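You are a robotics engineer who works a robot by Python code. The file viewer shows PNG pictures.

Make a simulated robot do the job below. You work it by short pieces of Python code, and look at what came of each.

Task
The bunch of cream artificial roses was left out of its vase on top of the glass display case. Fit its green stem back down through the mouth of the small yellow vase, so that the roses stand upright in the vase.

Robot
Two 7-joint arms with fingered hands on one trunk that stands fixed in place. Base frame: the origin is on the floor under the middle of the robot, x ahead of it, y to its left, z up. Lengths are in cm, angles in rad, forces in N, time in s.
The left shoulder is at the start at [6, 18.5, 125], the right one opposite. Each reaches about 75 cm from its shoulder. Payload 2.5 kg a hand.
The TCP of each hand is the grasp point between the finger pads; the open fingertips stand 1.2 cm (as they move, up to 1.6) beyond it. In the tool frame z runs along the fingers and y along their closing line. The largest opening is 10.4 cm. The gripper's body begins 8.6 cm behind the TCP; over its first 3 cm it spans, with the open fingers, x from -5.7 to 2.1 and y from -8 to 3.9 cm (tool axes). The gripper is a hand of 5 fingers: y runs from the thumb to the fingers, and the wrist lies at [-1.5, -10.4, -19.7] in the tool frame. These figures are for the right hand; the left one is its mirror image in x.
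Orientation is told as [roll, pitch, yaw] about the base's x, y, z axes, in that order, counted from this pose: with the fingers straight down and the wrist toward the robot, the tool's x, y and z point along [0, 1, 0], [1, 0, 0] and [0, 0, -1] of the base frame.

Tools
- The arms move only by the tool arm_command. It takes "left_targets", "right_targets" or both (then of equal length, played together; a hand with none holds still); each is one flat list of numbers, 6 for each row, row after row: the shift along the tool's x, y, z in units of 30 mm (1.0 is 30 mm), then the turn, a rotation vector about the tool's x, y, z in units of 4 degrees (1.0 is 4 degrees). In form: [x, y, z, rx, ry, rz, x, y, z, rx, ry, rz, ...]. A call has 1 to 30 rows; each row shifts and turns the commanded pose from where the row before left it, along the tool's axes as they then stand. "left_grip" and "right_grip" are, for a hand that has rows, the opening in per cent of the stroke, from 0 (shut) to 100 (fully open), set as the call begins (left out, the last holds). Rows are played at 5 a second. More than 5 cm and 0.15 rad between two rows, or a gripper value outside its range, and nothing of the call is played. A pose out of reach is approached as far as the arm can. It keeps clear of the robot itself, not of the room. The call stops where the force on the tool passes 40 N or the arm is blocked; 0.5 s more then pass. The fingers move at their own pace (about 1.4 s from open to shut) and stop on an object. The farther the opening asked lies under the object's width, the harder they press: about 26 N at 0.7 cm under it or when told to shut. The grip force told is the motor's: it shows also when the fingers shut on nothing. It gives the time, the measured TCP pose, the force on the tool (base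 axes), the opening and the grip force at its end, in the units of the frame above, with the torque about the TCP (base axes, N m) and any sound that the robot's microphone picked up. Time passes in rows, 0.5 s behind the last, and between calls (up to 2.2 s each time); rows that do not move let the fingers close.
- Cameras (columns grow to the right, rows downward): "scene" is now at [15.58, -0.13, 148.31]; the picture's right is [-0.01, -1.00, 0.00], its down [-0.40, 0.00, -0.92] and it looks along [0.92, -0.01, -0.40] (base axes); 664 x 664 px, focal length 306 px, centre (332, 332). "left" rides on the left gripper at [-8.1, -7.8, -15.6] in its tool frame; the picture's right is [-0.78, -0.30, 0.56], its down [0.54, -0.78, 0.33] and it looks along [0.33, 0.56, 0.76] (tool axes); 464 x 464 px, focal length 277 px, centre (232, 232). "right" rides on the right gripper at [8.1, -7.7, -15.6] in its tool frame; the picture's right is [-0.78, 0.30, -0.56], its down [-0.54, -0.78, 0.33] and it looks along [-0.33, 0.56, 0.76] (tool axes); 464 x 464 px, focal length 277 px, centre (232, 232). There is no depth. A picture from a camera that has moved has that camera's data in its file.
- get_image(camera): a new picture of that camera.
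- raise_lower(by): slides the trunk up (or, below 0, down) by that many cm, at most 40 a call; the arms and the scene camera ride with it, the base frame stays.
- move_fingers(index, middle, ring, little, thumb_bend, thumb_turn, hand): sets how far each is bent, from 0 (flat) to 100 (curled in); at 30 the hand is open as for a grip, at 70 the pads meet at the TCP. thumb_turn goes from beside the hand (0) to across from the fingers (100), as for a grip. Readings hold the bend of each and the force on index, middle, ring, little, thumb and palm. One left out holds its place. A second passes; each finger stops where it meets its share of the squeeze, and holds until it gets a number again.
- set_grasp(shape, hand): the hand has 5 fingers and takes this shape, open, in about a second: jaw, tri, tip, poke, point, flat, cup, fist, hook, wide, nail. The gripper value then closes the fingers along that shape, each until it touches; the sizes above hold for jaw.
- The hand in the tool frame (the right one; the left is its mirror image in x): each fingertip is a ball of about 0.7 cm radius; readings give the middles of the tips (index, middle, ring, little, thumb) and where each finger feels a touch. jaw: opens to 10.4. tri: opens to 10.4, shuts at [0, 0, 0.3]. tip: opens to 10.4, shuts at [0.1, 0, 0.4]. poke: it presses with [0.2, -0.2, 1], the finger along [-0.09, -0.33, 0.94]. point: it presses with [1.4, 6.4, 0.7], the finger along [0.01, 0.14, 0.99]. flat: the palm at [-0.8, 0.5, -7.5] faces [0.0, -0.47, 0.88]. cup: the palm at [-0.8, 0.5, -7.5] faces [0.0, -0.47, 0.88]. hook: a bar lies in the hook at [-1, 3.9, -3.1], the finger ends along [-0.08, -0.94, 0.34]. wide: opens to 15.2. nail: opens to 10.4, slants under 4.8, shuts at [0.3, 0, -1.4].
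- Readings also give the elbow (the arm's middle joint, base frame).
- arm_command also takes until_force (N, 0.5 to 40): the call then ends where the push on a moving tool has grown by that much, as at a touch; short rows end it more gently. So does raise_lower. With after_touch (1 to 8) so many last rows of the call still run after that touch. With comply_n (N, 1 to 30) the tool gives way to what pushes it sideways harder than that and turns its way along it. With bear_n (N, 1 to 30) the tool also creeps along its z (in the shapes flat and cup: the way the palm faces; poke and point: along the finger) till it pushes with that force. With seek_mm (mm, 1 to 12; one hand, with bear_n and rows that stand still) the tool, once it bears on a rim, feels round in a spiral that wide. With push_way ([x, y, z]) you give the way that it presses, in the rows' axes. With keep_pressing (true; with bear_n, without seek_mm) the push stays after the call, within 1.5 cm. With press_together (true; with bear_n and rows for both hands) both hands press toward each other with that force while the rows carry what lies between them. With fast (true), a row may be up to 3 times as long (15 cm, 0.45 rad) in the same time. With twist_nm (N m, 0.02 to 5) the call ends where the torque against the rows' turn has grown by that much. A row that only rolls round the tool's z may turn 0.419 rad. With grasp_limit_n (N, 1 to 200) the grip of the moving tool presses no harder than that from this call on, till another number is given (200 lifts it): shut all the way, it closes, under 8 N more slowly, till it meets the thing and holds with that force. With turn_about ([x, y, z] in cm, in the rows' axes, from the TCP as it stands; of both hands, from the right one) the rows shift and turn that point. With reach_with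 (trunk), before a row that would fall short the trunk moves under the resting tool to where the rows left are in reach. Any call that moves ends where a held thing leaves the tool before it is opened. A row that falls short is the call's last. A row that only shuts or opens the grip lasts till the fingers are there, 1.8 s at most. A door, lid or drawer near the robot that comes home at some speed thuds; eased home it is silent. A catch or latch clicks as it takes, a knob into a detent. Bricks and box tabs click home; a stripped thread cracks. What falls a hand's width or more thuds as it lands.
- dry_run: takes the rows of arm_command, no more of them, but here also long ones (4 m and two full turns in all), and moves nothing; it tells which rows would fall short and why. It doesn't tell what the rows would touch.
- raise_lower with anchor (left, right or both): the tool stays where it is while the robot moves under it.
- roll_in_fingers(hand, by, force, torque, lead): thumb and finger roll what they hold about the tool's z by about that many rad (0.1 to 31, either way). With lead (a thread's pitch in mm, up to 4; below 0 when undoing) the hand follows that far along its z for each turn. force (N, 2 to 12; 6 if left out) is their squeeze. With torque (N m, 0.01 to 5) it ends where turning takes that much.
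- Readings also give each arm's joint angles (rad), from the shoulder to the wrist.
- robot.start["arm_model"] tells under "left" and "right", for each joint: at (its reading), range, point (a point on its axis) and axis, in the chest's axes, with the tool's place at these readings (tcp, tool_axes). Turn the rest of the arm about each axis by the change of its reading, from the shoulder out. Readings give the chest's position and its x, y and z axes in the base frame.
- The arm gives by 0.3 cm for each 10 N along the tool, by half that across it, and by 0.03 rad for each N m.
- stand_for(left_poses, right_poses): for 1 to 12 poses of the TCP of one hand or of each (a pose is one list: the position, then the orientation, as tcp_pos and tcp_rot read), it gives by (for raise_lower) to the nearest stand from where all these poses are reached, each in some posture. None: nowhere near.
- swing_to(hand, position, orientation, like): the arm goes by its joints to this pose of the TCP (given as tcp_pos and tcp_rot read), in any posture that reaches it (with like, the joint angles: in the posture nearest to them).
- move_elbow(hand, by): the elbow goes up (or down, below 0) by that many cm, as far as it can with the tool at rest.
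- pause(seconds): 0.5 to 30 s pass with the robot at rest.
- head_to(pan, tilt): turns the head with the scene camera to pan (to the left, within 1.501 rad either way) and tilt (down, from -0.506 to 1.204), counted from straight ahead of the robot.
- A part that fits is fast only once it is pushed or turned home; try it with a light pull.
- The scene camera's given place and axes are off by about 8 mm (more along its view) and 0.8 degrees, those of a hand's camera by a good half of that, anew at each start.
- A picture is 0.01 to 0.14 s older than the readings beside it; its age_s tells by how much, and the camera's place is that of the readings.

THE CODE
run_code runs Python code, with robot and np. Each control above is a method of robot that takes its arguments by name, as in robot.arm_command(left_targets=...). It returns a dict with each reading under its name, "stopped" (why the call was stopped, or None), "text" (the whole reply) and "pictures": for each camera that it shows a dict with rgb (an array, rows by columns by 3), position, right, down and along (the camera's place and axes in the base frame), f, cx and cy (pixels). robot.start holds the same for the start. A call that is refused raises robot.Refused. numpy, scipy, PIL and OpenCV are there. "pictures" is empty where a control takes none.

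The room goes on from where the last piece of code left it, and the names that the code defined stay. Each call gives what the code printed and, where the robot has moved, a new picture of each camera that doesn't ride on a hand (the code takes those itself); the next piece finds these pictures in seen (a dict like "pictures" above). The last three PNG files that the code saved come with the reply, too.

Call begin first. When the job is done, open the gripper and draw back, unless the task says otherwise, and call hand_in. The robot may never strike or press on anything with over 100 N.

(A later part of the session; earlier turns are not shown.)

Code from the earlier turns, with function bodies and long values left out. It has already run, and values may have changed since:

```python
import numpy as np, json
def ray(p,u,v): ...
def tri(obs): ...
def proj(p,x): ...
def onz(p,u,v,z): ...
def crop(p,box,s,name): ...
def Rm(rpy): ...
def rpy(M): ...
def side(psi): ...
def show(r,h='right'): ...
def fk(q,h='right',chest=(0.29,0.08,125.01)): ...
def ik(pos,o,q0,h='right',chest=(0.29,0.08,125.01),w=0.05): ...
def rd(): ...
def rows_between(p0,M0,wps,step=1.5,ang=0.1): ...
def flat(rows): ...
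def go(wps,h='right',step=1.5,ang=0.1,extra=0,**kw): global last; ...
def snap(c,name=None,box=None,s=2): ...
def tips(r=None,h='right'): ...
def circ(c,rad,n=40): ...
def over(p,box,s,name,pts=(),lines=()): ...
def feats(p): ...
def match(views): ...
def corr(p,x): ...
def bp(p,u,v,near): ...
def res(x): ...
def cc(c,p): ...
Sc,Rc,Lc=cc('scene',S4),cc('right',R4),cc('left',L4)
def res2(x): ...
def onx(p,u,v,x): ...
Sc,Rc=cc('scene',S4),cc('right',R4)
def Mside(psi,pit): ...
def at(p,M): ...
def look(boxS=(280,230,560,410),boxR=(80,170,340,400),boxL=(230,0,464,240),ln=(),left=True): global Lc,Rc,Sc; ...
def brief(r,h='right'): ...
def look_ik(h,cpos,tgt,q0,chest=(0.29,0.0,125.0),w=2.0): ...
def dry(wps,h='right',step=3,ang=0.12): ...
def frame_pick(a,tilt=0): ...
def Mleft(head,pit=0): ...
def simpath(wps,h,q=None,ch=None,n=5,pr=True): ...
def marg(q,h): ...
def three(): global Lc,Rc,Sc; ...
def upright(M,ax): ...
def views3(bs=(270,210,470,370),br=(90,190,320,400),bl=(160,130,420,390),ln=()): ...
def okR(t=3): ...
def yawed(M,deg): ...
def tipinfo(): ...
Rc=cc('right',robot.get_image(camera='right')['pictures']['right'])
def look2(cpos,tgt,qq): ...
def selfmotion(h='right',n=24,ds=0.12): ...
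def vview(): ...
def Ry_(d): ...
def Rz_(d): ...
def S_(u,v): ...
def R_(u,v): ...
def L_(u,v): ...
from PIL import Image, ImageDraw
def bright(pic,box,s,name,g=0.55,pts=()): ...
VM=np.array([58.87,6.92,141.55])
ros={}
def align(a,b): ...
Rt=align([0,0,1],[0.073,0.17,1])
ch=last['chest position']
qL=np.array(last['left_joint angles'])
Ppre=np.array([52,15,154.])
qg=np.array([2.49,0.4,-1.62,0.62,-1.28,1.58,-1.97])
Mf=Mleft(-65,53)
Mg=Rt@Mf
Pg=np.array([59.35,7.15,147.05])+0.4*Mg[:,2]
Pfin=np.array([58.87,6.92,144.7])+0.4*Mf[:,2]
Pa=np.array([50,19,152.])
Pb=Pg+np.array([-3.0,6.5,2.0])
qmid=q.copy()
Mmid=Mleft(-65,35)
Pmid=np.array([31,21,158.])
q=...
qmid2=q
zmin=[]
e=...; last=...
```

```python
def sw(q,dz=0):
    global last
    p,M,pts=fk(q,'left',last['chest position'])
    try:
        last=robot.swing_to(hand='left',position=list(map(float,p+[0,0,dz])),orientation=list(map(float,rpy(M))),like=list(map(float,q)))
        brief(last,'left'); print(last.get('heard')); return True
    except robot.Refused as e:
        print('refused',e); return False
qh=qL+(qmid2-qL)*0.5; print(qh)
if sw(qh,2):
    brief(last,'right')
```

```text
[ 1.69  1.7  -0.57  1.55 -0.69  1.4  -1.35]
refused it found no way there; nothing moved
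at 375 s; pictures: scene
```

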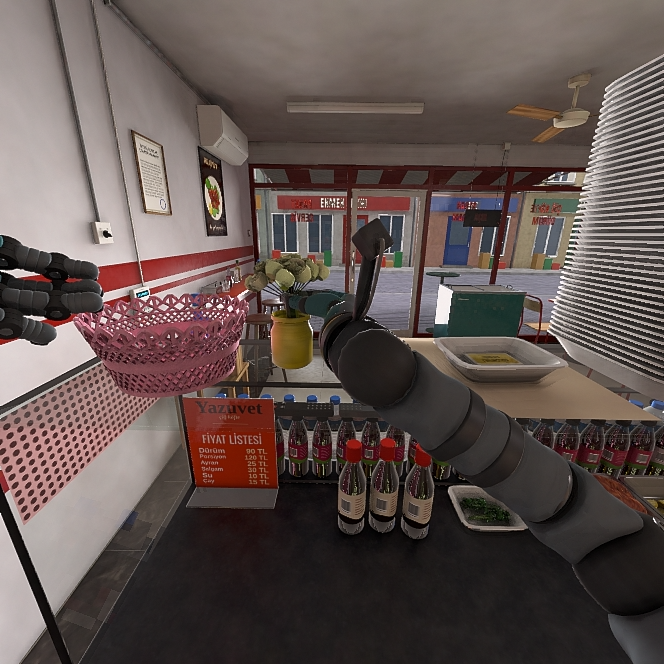

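```python
W=[]
for t in np.linspace(0,1,9)[1:]:
    p,M,pts=fk(qL+(qmid2-qL)*t,'left',ch); W.append((p+np.array([0.5,0.3,1.5]),M))
print(dry(W[:4],'left',2.5,0.1))
print(dry(W+[(Pa,Mg),(Pb,Mg),(Pg,Mg)],'left',4.5,0.14))
```

```text
12 every row is in reach
left fingertips at the last pose, as now bent (base frame): [[36.8, 36.2, 150.9], [36.1, 35.5, 149.5], [34.7, 34.5, 148.4], [32.9, 35.7, 146.2], [22.3, 34.2, 158.7]]
True
27 left hand would fall short: row 23, 24, 25, 26, 27 (row 23: joint 2 at its end (1 is at the shoulder); short by 1.4 cm and 0.0 rad; another posture of the arm reaches the last pose; with reach_with the robot looks for a place from which the rows are in reach)
left fingertips at the last pose, as now bent (base frame): [[67.0, 10.9, 147.0], [66.4, 11.9, 145.8], [65.0, 12.5, 144.4], [63.4, 15.2, 144.5], [51.8, 4.4, 149.0]]
False
at 375 s; pictures: scene
```

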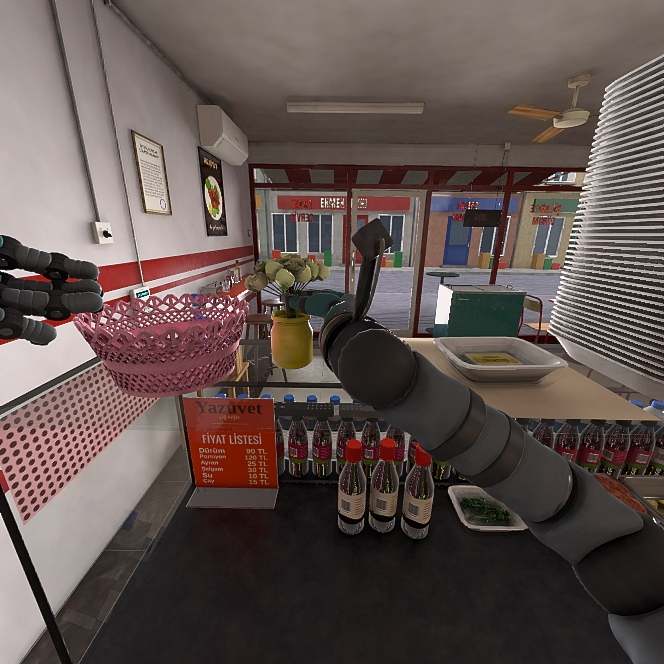

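```python
r=go(W[:4],h='left',step=2.0,ang=0.08,until_force=8)
brief(last,'right'); print(last.get('heard'))
if not sw(qh,1.5):
    last=robot.move_elbow(hand='left',by=-10); brief(last,'left')
```

```text
pos [29.89, 33.92, 154.96] rot [-1.865, 0.524, 0.138] F [-0.7, 0.1, 0.9] T [-0.01, 0.0, 0.01] w 15.13 gf 0.0 
  q [1.098, 1.765, -0.063, 1.459, -0.585, 1.377, -1.426] elbow [2.2, 44.7, 132.08] chest [0.46, 0.25, 127.86] stopped None
  ff [0.0, 0.0, 0.0, 0.0, 0.1, 0.0] ['right_touch: [[0.53, 0.73, 0.27], -, -, -, [0.41, -0.95, 0.63]]']
pos [58.65, 6.26, 143.61] rot [1.586, 0.062, -0.654] F [0.7, -0.3, 0.0] T [0.03, -0.01, -0.02] w 0.91 gf 3.4 
  q [1.541, 0.25, -0.962, 1.663, 0.302, -1.237, 2.55] elbow [32.68, -23.57, 128.31] chest [0.46, 0.25, 127.86] stopped None
  ff [3.0, 0.1, 0.0, 0.0, 3.0, 0.0] ['right_touch: [[0.53, 0.73, 0.27], -, -, -, [0.41, -0.95, 0.63]]']
None
pos [29.25, 33.61, 154.55] rot [-1.865, 0.524, 0.14] F [0.1, 0.1, 0.0] T [-0.03, -0.01, 0.03] w 15.13 gf 0.1 
  q [0.913, 2.204, -0.408, 1.501, 0.037, 1.237, -1.883] elbow [-4.96, 40.78, 138.93] chest [0.35, 0.22, 128.17] stopped None
  ff [0.0, 0.0, 0.1, 0.0, 0.1, 0.0] ['right_touch: [[0.46, 0.75, 0.29], -, -, -, [0.3, -1.0, 0.57]]']
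None
at 386 s; pictures: scene
```

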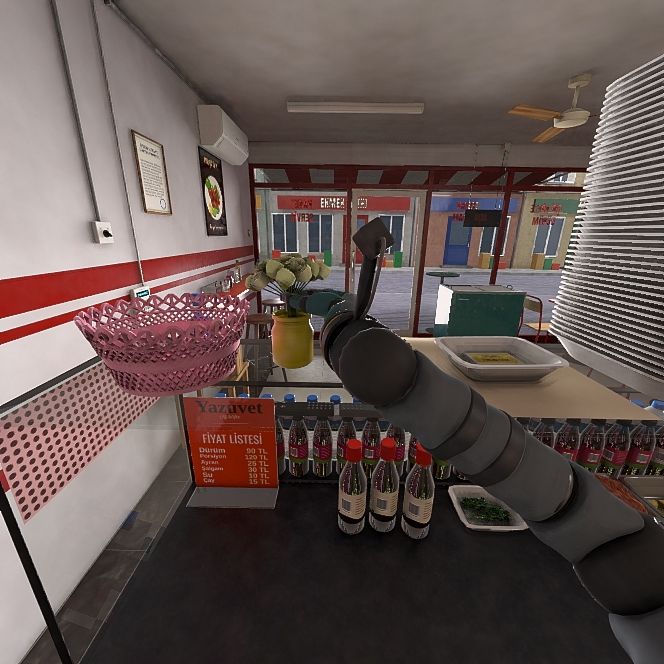

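```python
last=robot.move_elbow(hand='left',by=-15); brief(last,'left')
print(dry([(np.array([40,30,156.]),Mleft(-70,30)),(Pa,Mg),(Pb,Mg),(Pg,Mg),(Pfin,Mf)],'left',2.5,0.1))
```

```text
pos [29.29, 33.61, 154.58] rot [-1.865, 0.526, 0.142] F [-0.7, 0.5, 0.6] T [0.02, -0.02, 0.0] w 15.13 gf 0.0 
  q [1.347, 1.67, -0.18, 1.499, -0.716, 1.436, -1.318] elbow [4.31, 45.66, 130.43] chest [0.51, 0.35, 128.02] stopped None
  ff [0.0, 0.0, 0.1, 0.0, 0.0, 0.1] ['left hand out of reach, approached as far as the arm can: row 1', 'right_touch: [[0.48, 0.63, 0.3], -, -, -, [0.39, -1.01, 0.57]]']
26 every row is in reach
left fingertips at the last pose, as now bent (base frame): [[66.3, 10.3, 146.0], [65.8, 11.5, 144.9], [64.4, 12.3, 143.5], [63.0, 15.2, 144.1], [51.0, 3.7, 145.8]]
True
at 388 s; pictures: scene
```

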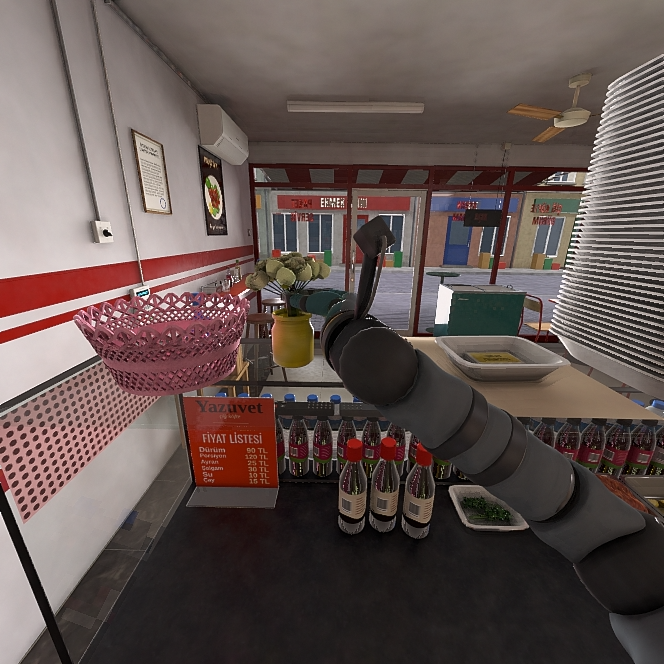

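```python
r=go([(np.array([40,30,156.]),Mleft(-70,30)),(Pa+[0,0,1],Mg)],h='left',step=1.5,ang=0.06,until_force=6)
brief(last,'right'); print(last.get('heard'))
print(dry([(Pb,Mg),(Pg,Mg),(Pfin,Mf)],'left',1,0.05))
three()
Image.fromarray(Lc['rgb']).resize((928,928),Image.BICUBIC).save('left.png')
```

```text
pos [50.17, 18.98, 153.23] rot [-0.772, 0.136, 0.424] F [-0.1, 0.7, 0.2] T [0.03, 0.03, -0.01] w 15.13 gf 0.1 
  q [2.292, 0.494, -0.923, 0.726, -1.794, 1.829, -2.066] elbow [23.7, 30.11, 144.98] chest [0.55, 0.06, 128.13] stopped None
  ff [0.1, 0.1, 0.1, 0.0, 0.1, 0.1] ['right_touch: [[0.49, 0.7, 0.26], -, -, -, [0.4, -1.03, 0.68]]']
pos [58.59, 6.24, 143.59] rot [1.586, 0.062, -0.654] F [0.3, 0.3, -0.2] T [-0.01, 0.02, 0.03] w 0.91 gf 2.8 
  q [1.541, 0.248, -0.963, 1.672, 0.298, -1.244, 2.552] elbow [32.89, -23.56, 128.43] chest [0.55, 0.06, 128.13] stopped None
  ff [3.0, 0.0, 0.0, 0.1, 3.0, 0.1] ['right_touch: [[0.49, 0.7, 0.26], -, -, -, [0.4, -1.03, 0.68]]']
None
22 every row is in reach
left fingertips at the last pose, as now bent (base frame): [[66.2, 10.4, 145.7], [65.7, 11.6, 144.6], [64.3, 12.4, 143.2], [63.0, 15.3, 143.8], [51.0, 3.8, 145.5]]
True
at 399 s; pictures: scene, left.png
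```

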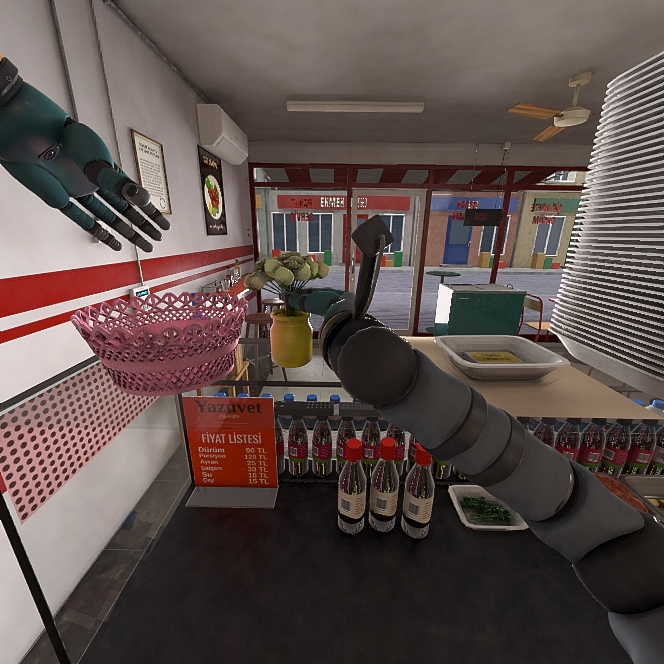

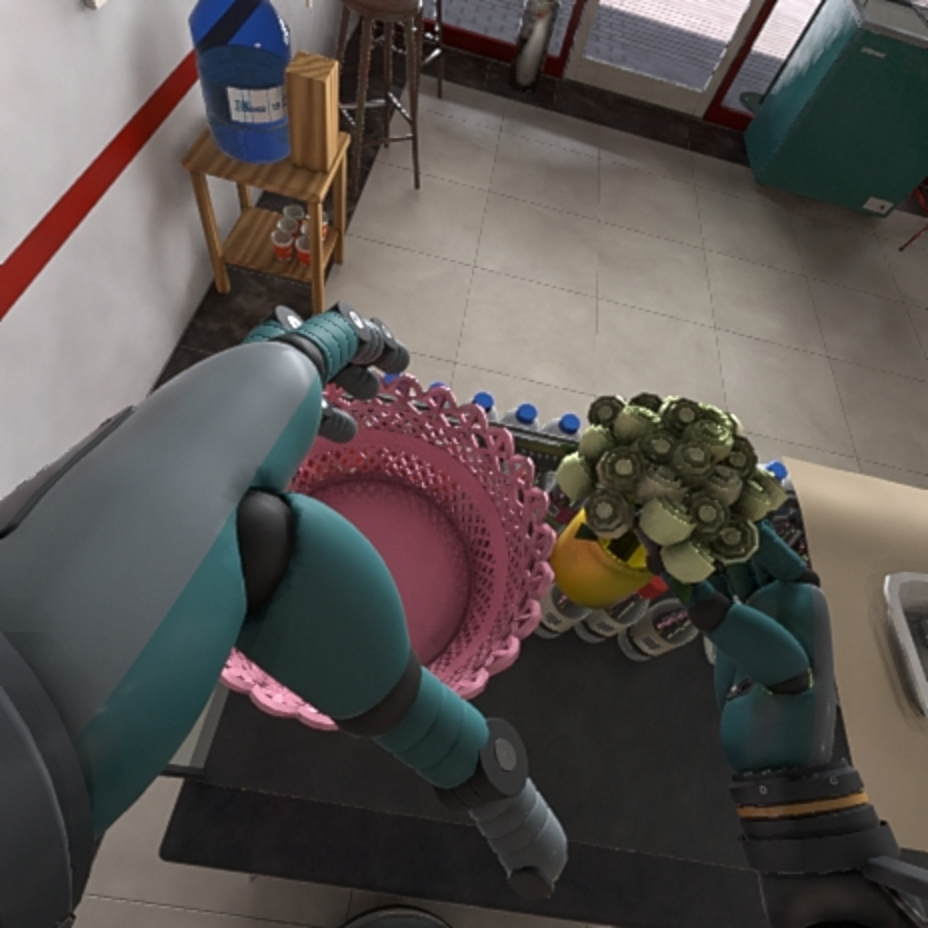

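```python
La=Lc
r=go([(Pb+[0,0,0.5],Mg)],h='left',step=0.7,ang=0.05,until_force=3)
brief(last,'right'); print(last.get('heard'))
three(); Lb=Lc
FT=np.array(last['left_fingertips']); TG=Pg+FT@Mg.T
ring=[np.array([59.3,7.2,146.9])+Rt@np.array([6.4*np.cos(a),6.4*np.sin(a),0]) for a in np.linspace(0,2*np.pi,41)]
over(La,(250,170,420,320),6,'la.png',pts=list(TG)+list(ros.values()),lines=[ring])
over(Lb,(150,130,400,380),4,'left.png',pts=list(TG)+list(ros.values()),lines=[ring])
over(Sc,(170,180,370,380),5,'scene.png',pts=list(TG),lines=[ring])
```

```text
pos [56.28, 13.21, 149.18] rot [-0.772, 0.136, 0.424] F [-0.3, 0.2, 0.4] T [-0.01, -0.03, 0.0] w 15.13 gf 0.0 
  q [2.168, 0.372, -0.962, 0.693, -1.824, 1.651, -2.023] elbow [26.52, 27.02, 143.51] chest [0.58, 0.03, 128.13] stopped None
  ff [0.1, 0.0, 0.0, 0.0, 0.0, 0.0] ['right_touch: [[0.48, 0.71, 0.26], -, -, -, [0.4, -0.97, 0.54]]']
pos [58.58, 6.2, 143.6] rot [1.586, 0.062, -0.654] F [0.3, -0.7, 0.8] T [-0.01, 0.0, -0.02] w 0.91 gf 3.3 
  q [1.541, 0.248, -0.963, 1.674, 0.298, -1.246, 2.553] elbow [32.89, -23.56, 128.43] chest [0.58, 0.03, 128.13] stopped None
  ff [3.0, 0.1, 0.0, 0.0, 3.0, 0.0] ['right_touch: [[0.48, 0.71, 0.26], -, -, -, [0.4, -0.97, 0.54]]']
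None
at 403 s; pictures: scene, la.png.png, left.png.png, scene.png.png
```

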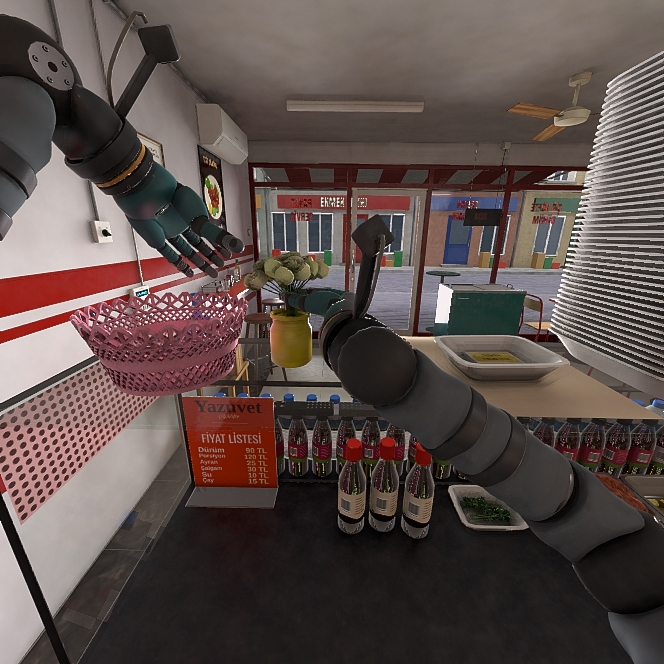

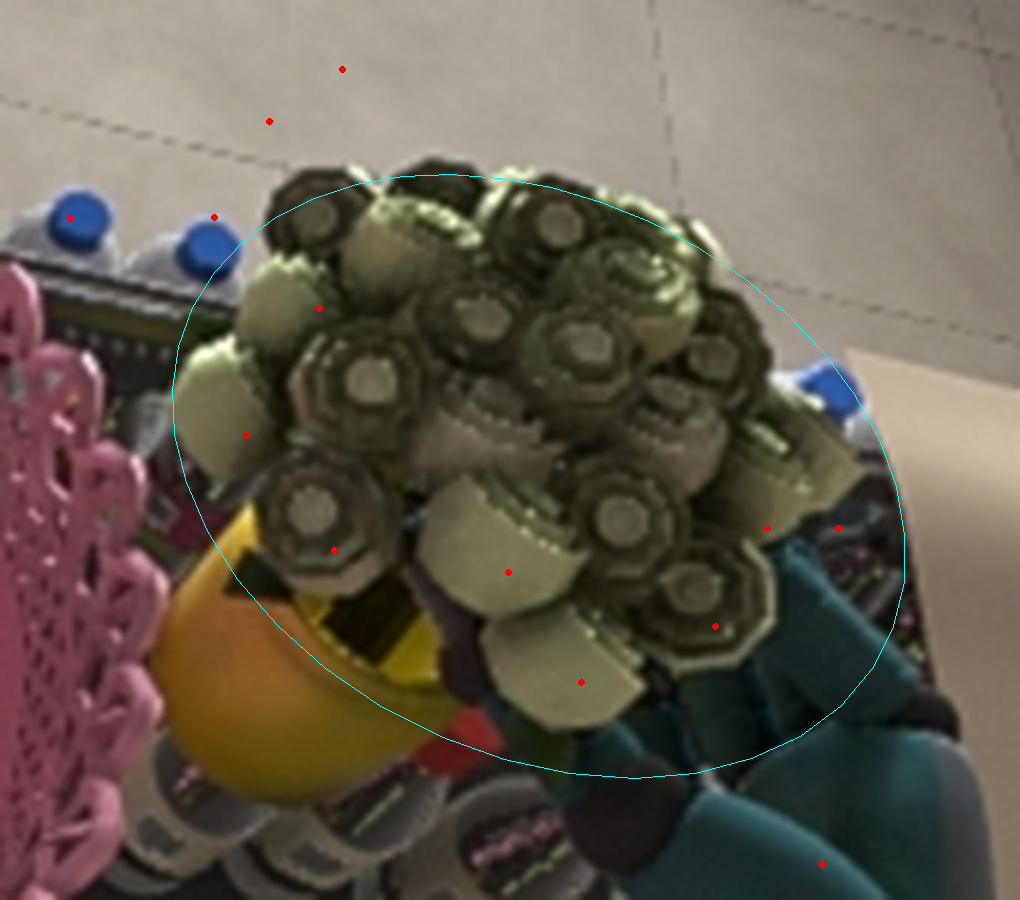

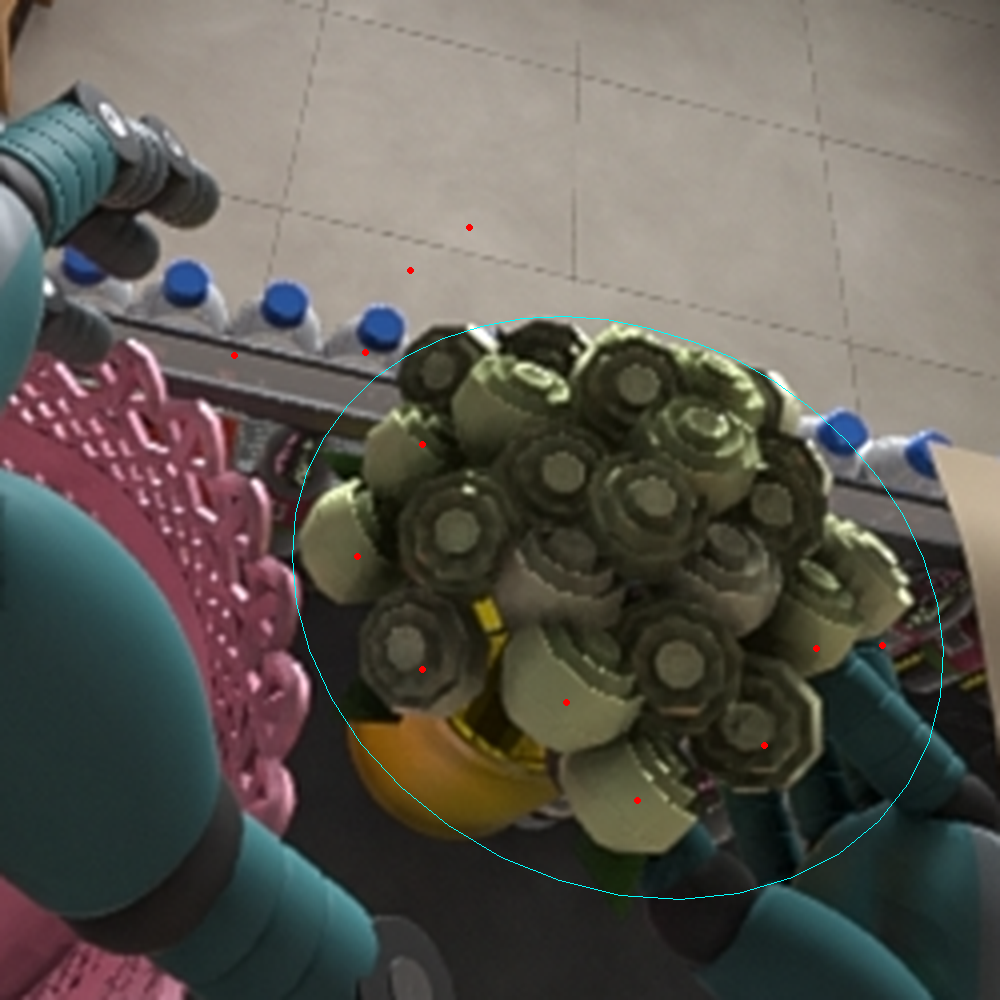

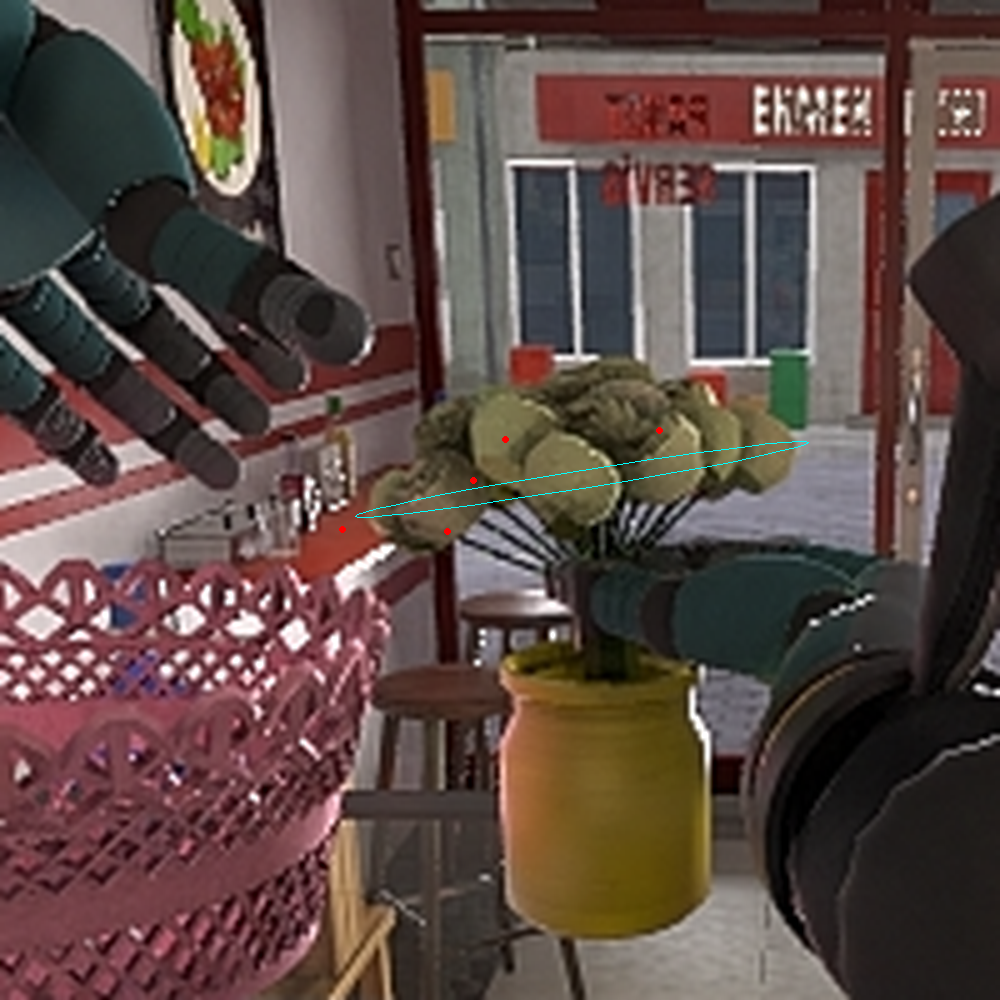

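```python
A_=lambda u,v:(La,250+u/6,170+v/6); B_=lambda u,v:(Lb,150+u/4,130+v/4)
for k,o in {'I':[A_(318,220),B_(442,372)],'Itop':[A_(315,215),B_(437,370)],'J':[A_(438,200),B_(545,358)],'Ktop':[A_(560,225),B_(637,385)],'H':[A_(290,305),B_(412,455)],'G':[A_(228,408),B_(350,540)],
            'A':[A_(325,520),B_(420,652)],'C':[A_(565,665),B_(630,790)],'D':[A_(705,603),B_(757,725)],'Dtop':[A_(697,590),B_(748,727)],'midtop':[A_(588,345),B_(652,503)]}.items():
    P,e=tri(o); print(k,P,e,'tool',((P-Pg)@Mg).round(1))
print(((ros['D']-Pg)@Mg).round(1),((ros['C']-Pg)@Mg).round(1))
```

```text
I [ 63.1   11.07 146.66] [0.14, 0.14] tool [ 1.2  5.  -2. ]
Itop [ 62.89  11.27 146.99] [0.16, 0.16] tool [ 1.2  4.9 -2.4]
J [ 63.33   9.15 147.71] [0.17, 0.17] tool [-0.8  4.3 -1.4]
Ktop [ 61.51   8.1  149.87] [0.14, 0.14] tool [-2.2  2.  -2.6]
H [ 60.89  11.57 146.69] [0.2, 0.2] tool [ 2.4  3.3 -2.8]
G [ 59.03  12.4  145.85] [0.11, 0.11] tool [ 4.2  2.  -3.1]
A [ 56.59  10.99 146.89] [0.11, 0.11] tool [ 3.5 -0.9 -3.4]
C [ 54.67   7.16 147.45] [0.07, 0.07] tool [ 1.5 -4.3 -1.6]
D [ 56.04   5.02 148.08] [0.02, 0.02] tool [-0.7 -4.  -0.4]
Dtop [ 55.58   5.85 149.13] [0.07, 0.07] tool [-0.8 -4.2 -1.8]
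midtop [ 58.68   8.14 150.43] [0.14, 0.14] tool [-1.5 -0.7 -3.6]
[-0.7 -4.3 -0.1] [ 1.5 -4.5 -1.5]
at 403 s; pictures: none, as the robot has not moved
```

```python
Pg2=Pg+0.4*Mg[:,1]
W=[(Pg2+np.array([-0.7,1.6,1.6]),Mg),(Pg2,Mg)]
if dry(W,'left',0.4,0.05):
    r=go(W,h='left',step=0.4,ang=0.05,until_force=2.5)
    print(last['left_finger forces'], last.get('left_touch')); brief(last,'right'); print(last.get('heard'))
three()
def lviews():
    three()
    over(Lc,(100,120,360,400),3,'left')
    over(Rc,(60,120,360,420),3,'right')
    over(Sc,(190,190,390,390),5,'scene',lines=[circ(VM,2.8),[VM+[0,0,-7.6],VM+[0,0,9]]])
lviews()
```

```text
20 every row is in reach
left fingertips at the last pose, as now bent (base frame): [[67.3, 11.2, 147.0], [66.6, 12.2, 145.7], [65.1, 12.8, 144.3], [63.8, 15.7, 144.5], [52.1, 4.7, 148.9]]
pos [59.83, 7.29, 146.51] rot [-0.764, 0.132, 0.433] F [0.4, -0.1, -0.8] T [0.01, 0.01, -0.03] w 15.13 gf 0.0 
  q [2.128, 0.211, -1.009, 0.583, -1.859, 1.529, -1.986] elbow [28.06, 22.48, 142.95] chest [0.63, 0.05, 127.93] stopped None
  ff [0.0, 0.0, 0.0, 0.0, 0.1, 0.1] ['right_touch: [[0.47, 0.66, 0.24], -, -, -, [0.43, -0.99, 0.59]]']
[0.0, 0.0, 0.0, 0.0, 0.1, 0.1] None
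pos [58.52, 6.28, 143.62] rot [1.586, 0.062, -0.654] F [0.1, -0.8, -1.1] T [0.0, -0.02, 0.01] w 0.9 gf 2.8 
  q [1.541, 0.248, -0.963, 1.674, 0.298, -1.246, 2.553] elbow [32.89, -23.56, 128.43] chest [0.63, 0.05, 127.93] stopped None
  ff [2.9, 0.0, 0.0, 0.1, 3.0, 0.0] ['right_touch: [[0.47, 0.66, 0.24], -, -, -, [0.43, -0.99, 0.59]]']
None
at 408 s; pictures: scene, left.png, right.png, scene.png
```

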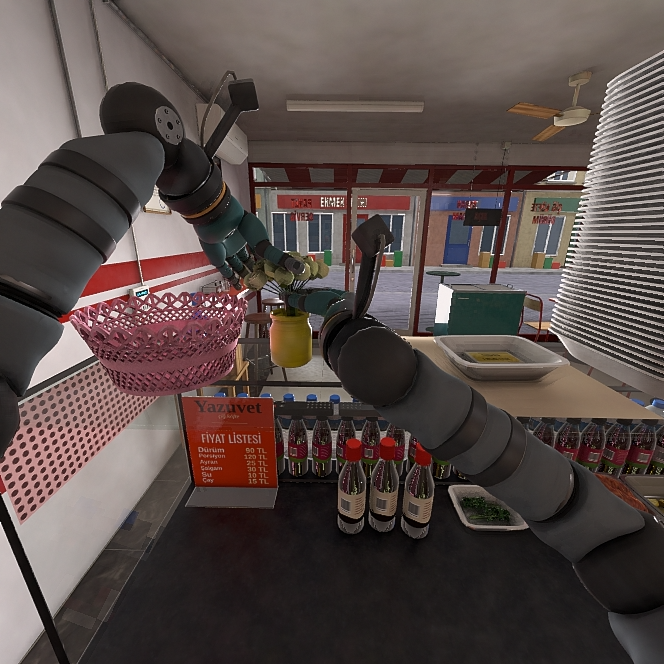

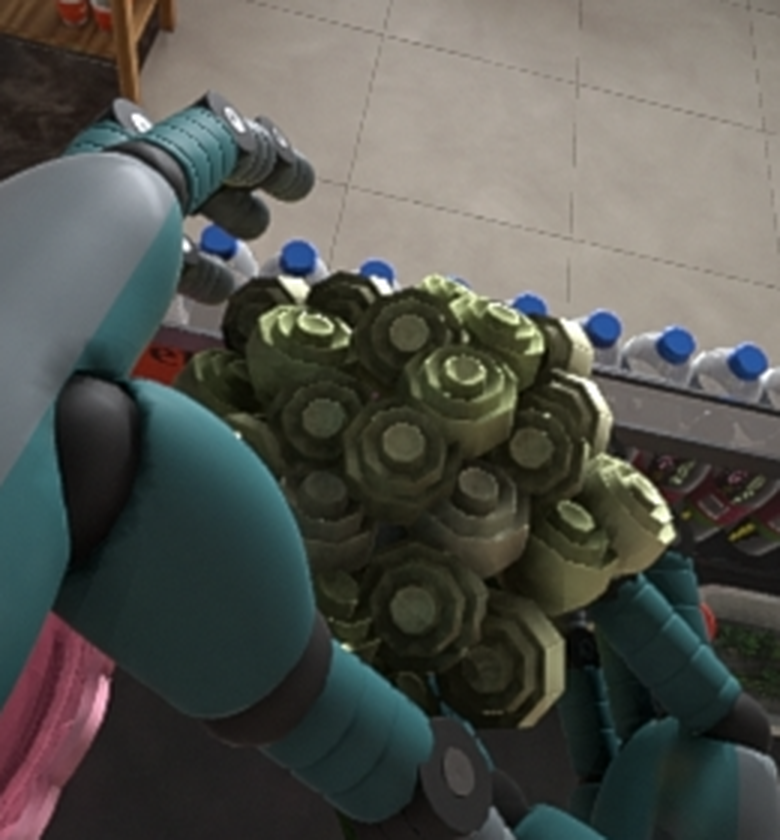

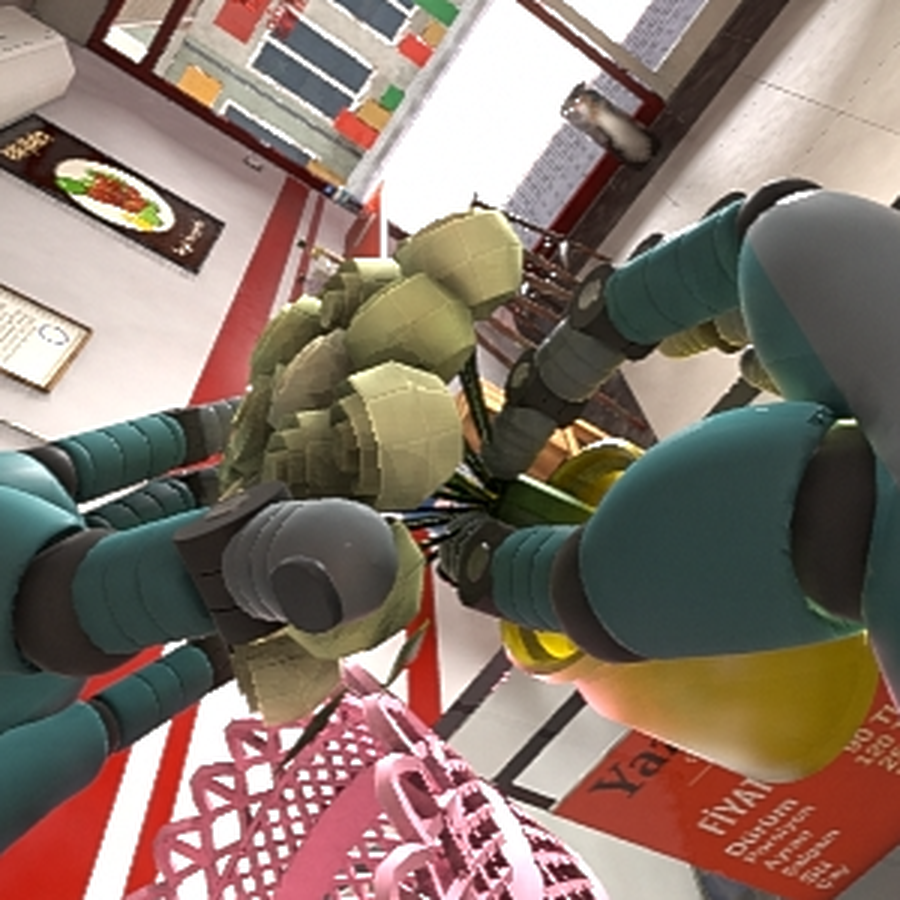

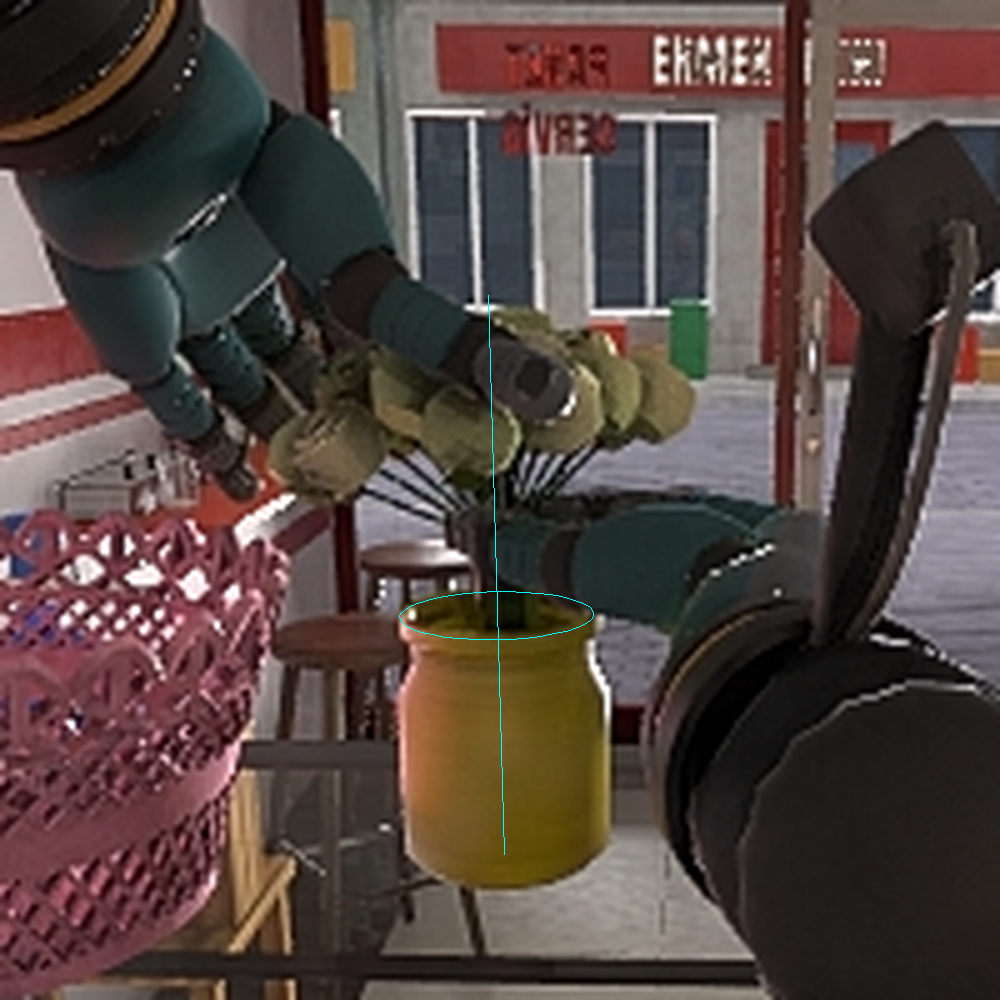

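```python
last=robot.arm_command(left_targets=[0]*6,grasp_limit_n=4)
last=robot.move_fingers(index=25,middle=23,ring=24,thumb_bend=16,hand='left')
def linfo(): print('L',last['left_tcp_pos'],'bend',last['left_bend'],'ff',last['left_finger forces'],'w',last['left_gripper_width'],'\n  tips',last['left_fingertips'],'\n  touch',last.get('left_touch'),'| R ff',last['right_finger forces'],'heard',last.get('heard'),'stopped',last['stopped'])
linfo(); lviews()
```

```text
L [59.82, 7.27, 146.52] bend [17.0, 18.0, 22.0, 0.0, 4.0, 100.0] ff [0.0, 0.0, 0.1, 0.1, 0.1, 0.0] w 13.9 
  tips [[-0.78, 7.96, -1.09], [1.06, 7.95, -1.0], [2.92, 7.22, -0.65], [5.41, 7.74, -3.66], [0.22, -7.39, -0.57]] 
  touch None | R ff [3.0, 0.0, 0.0, 0.0, 3.1, 0.0] heard None stopped None
at 410 s; pictures: scene, left.png, right.png, scene.png
```

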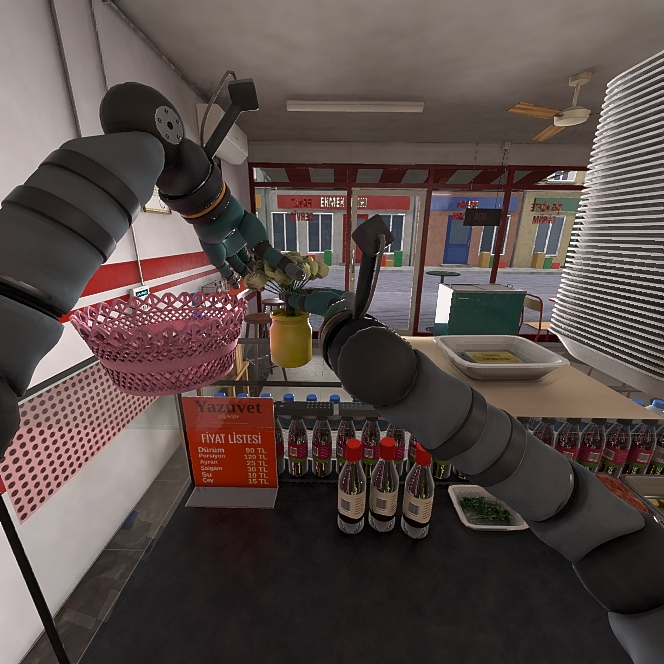

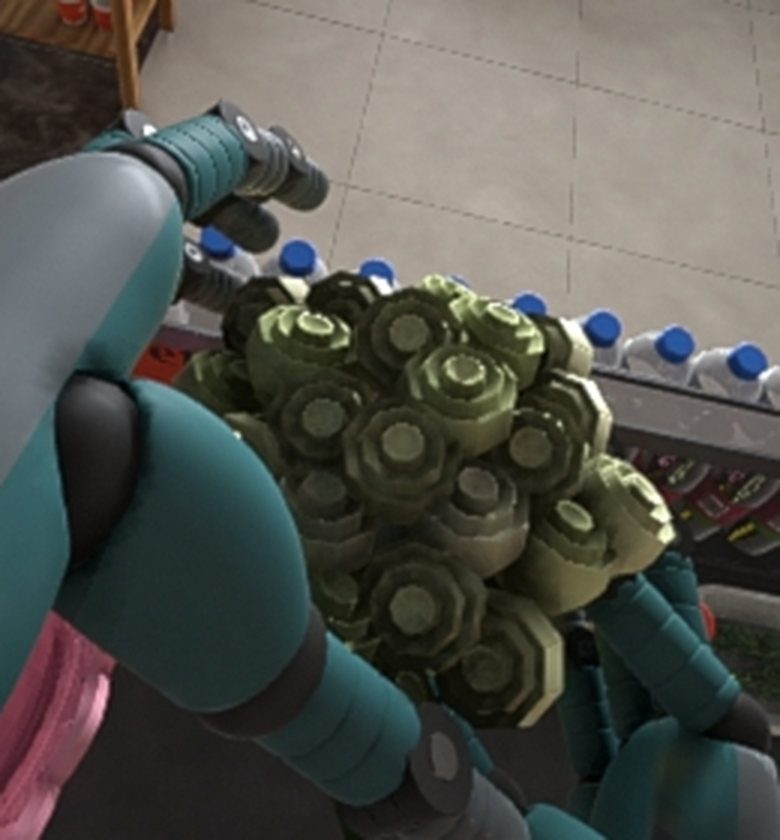

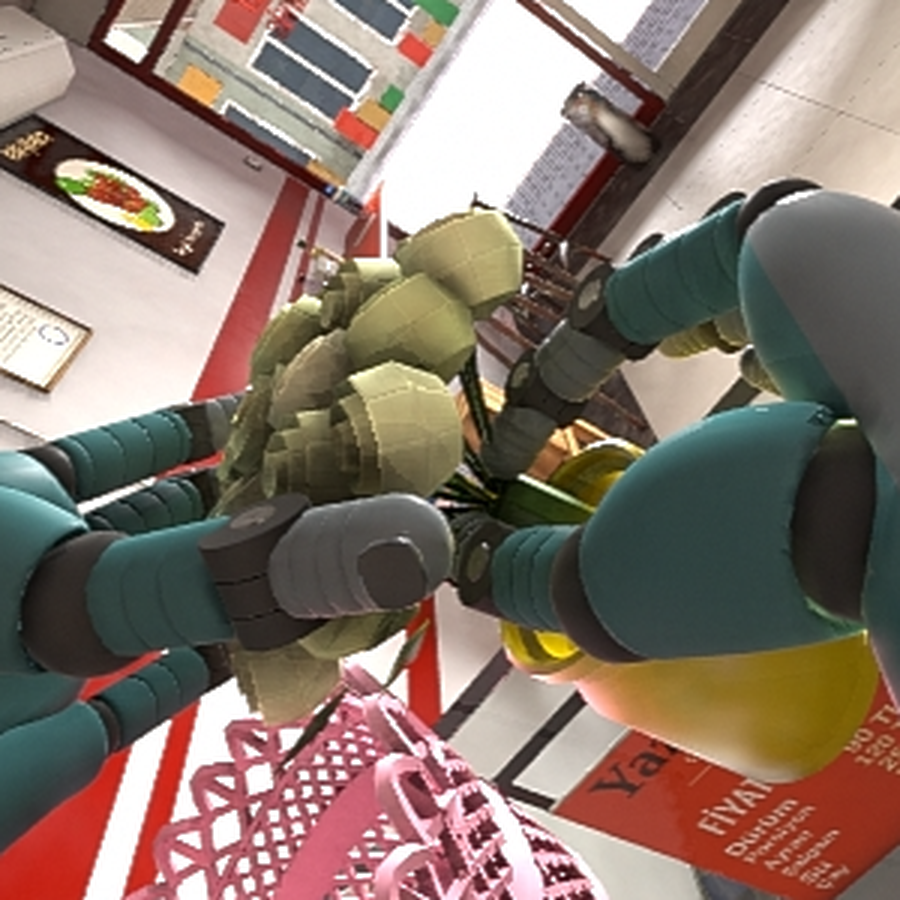

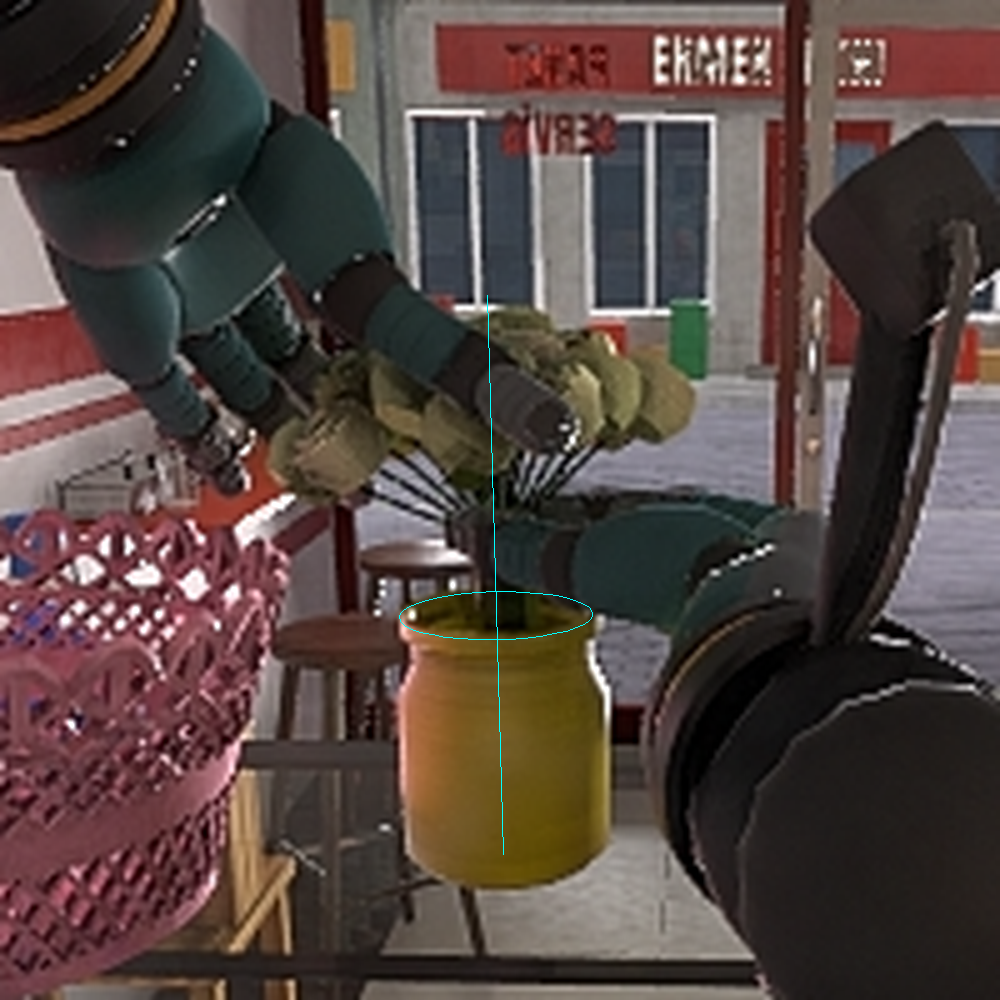

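```python
for i in range(3):
    last=robot.pause(seconds=1.0); linfo()
lviews()
```

```text
L [59.82, 7.28, 146.51] bend [19.0, 20.0, 23.0, 0.0, 10.0, 100.0] ff [0.1, 0.0, 0.1, 0.0, 0.0, 0.0] w 13.22 
  tips [[-0.74, 7.68, -0.74], [1.05, 7.6, -0.7], [2.96, 6.93, -0.48], [5.41, 7.74, -3.66], [0.72, -6.9, -0.41]] 
  touch None | R ff [3.0, 0.1, 0.1, 0.1, 3.0, 0.1] heard None stopped None
L [59.8, 7.27, 146.53] bend [20.0, 22.0, 24.0, 0.0, 13.0, 100.0] ff [0.0, 0.0, 0.1, 0.1, 1.0, 0.0] w 12.69 
  tips [[-0.73, 7.35, -0.54], [1.14, 7.45, -0.46], [2.91, 6.75, -0.25], [5.41, 7.74, -3.66], [1.73, -6.61, -0.39]] 
  touch [None, None, None, None, [1.6, -5.74, -0.8]] | R ff [3.0, 0.1, 0.1, 0.0, 2.9, 0.0] heard None stopped None
L [59.81, 7.27, 146.51] bend [23.0, 24.0, 24.0, 0.0, 10.0, 100.0] ff [0.0, 0.0, 0.1, 0.0, 0.7, 0.0] w 12.29 
  tips [[-0.71, 6.95, -0.16], [1.05, 7.04, -0.12], [2.91, 6.75, -0.25], [5.41, 7.74, -3.66], [1.89, -6.55, -0.42]] 
  touch [None, None, None, None, [1.76, -5.73, -0.89]] | R ff [3.1, 0.1, 0.0, 0.0, 3.0, 0.0] heard None stopped None
at 413 s; pictures: scene, left.png, right.png, scene.png
```

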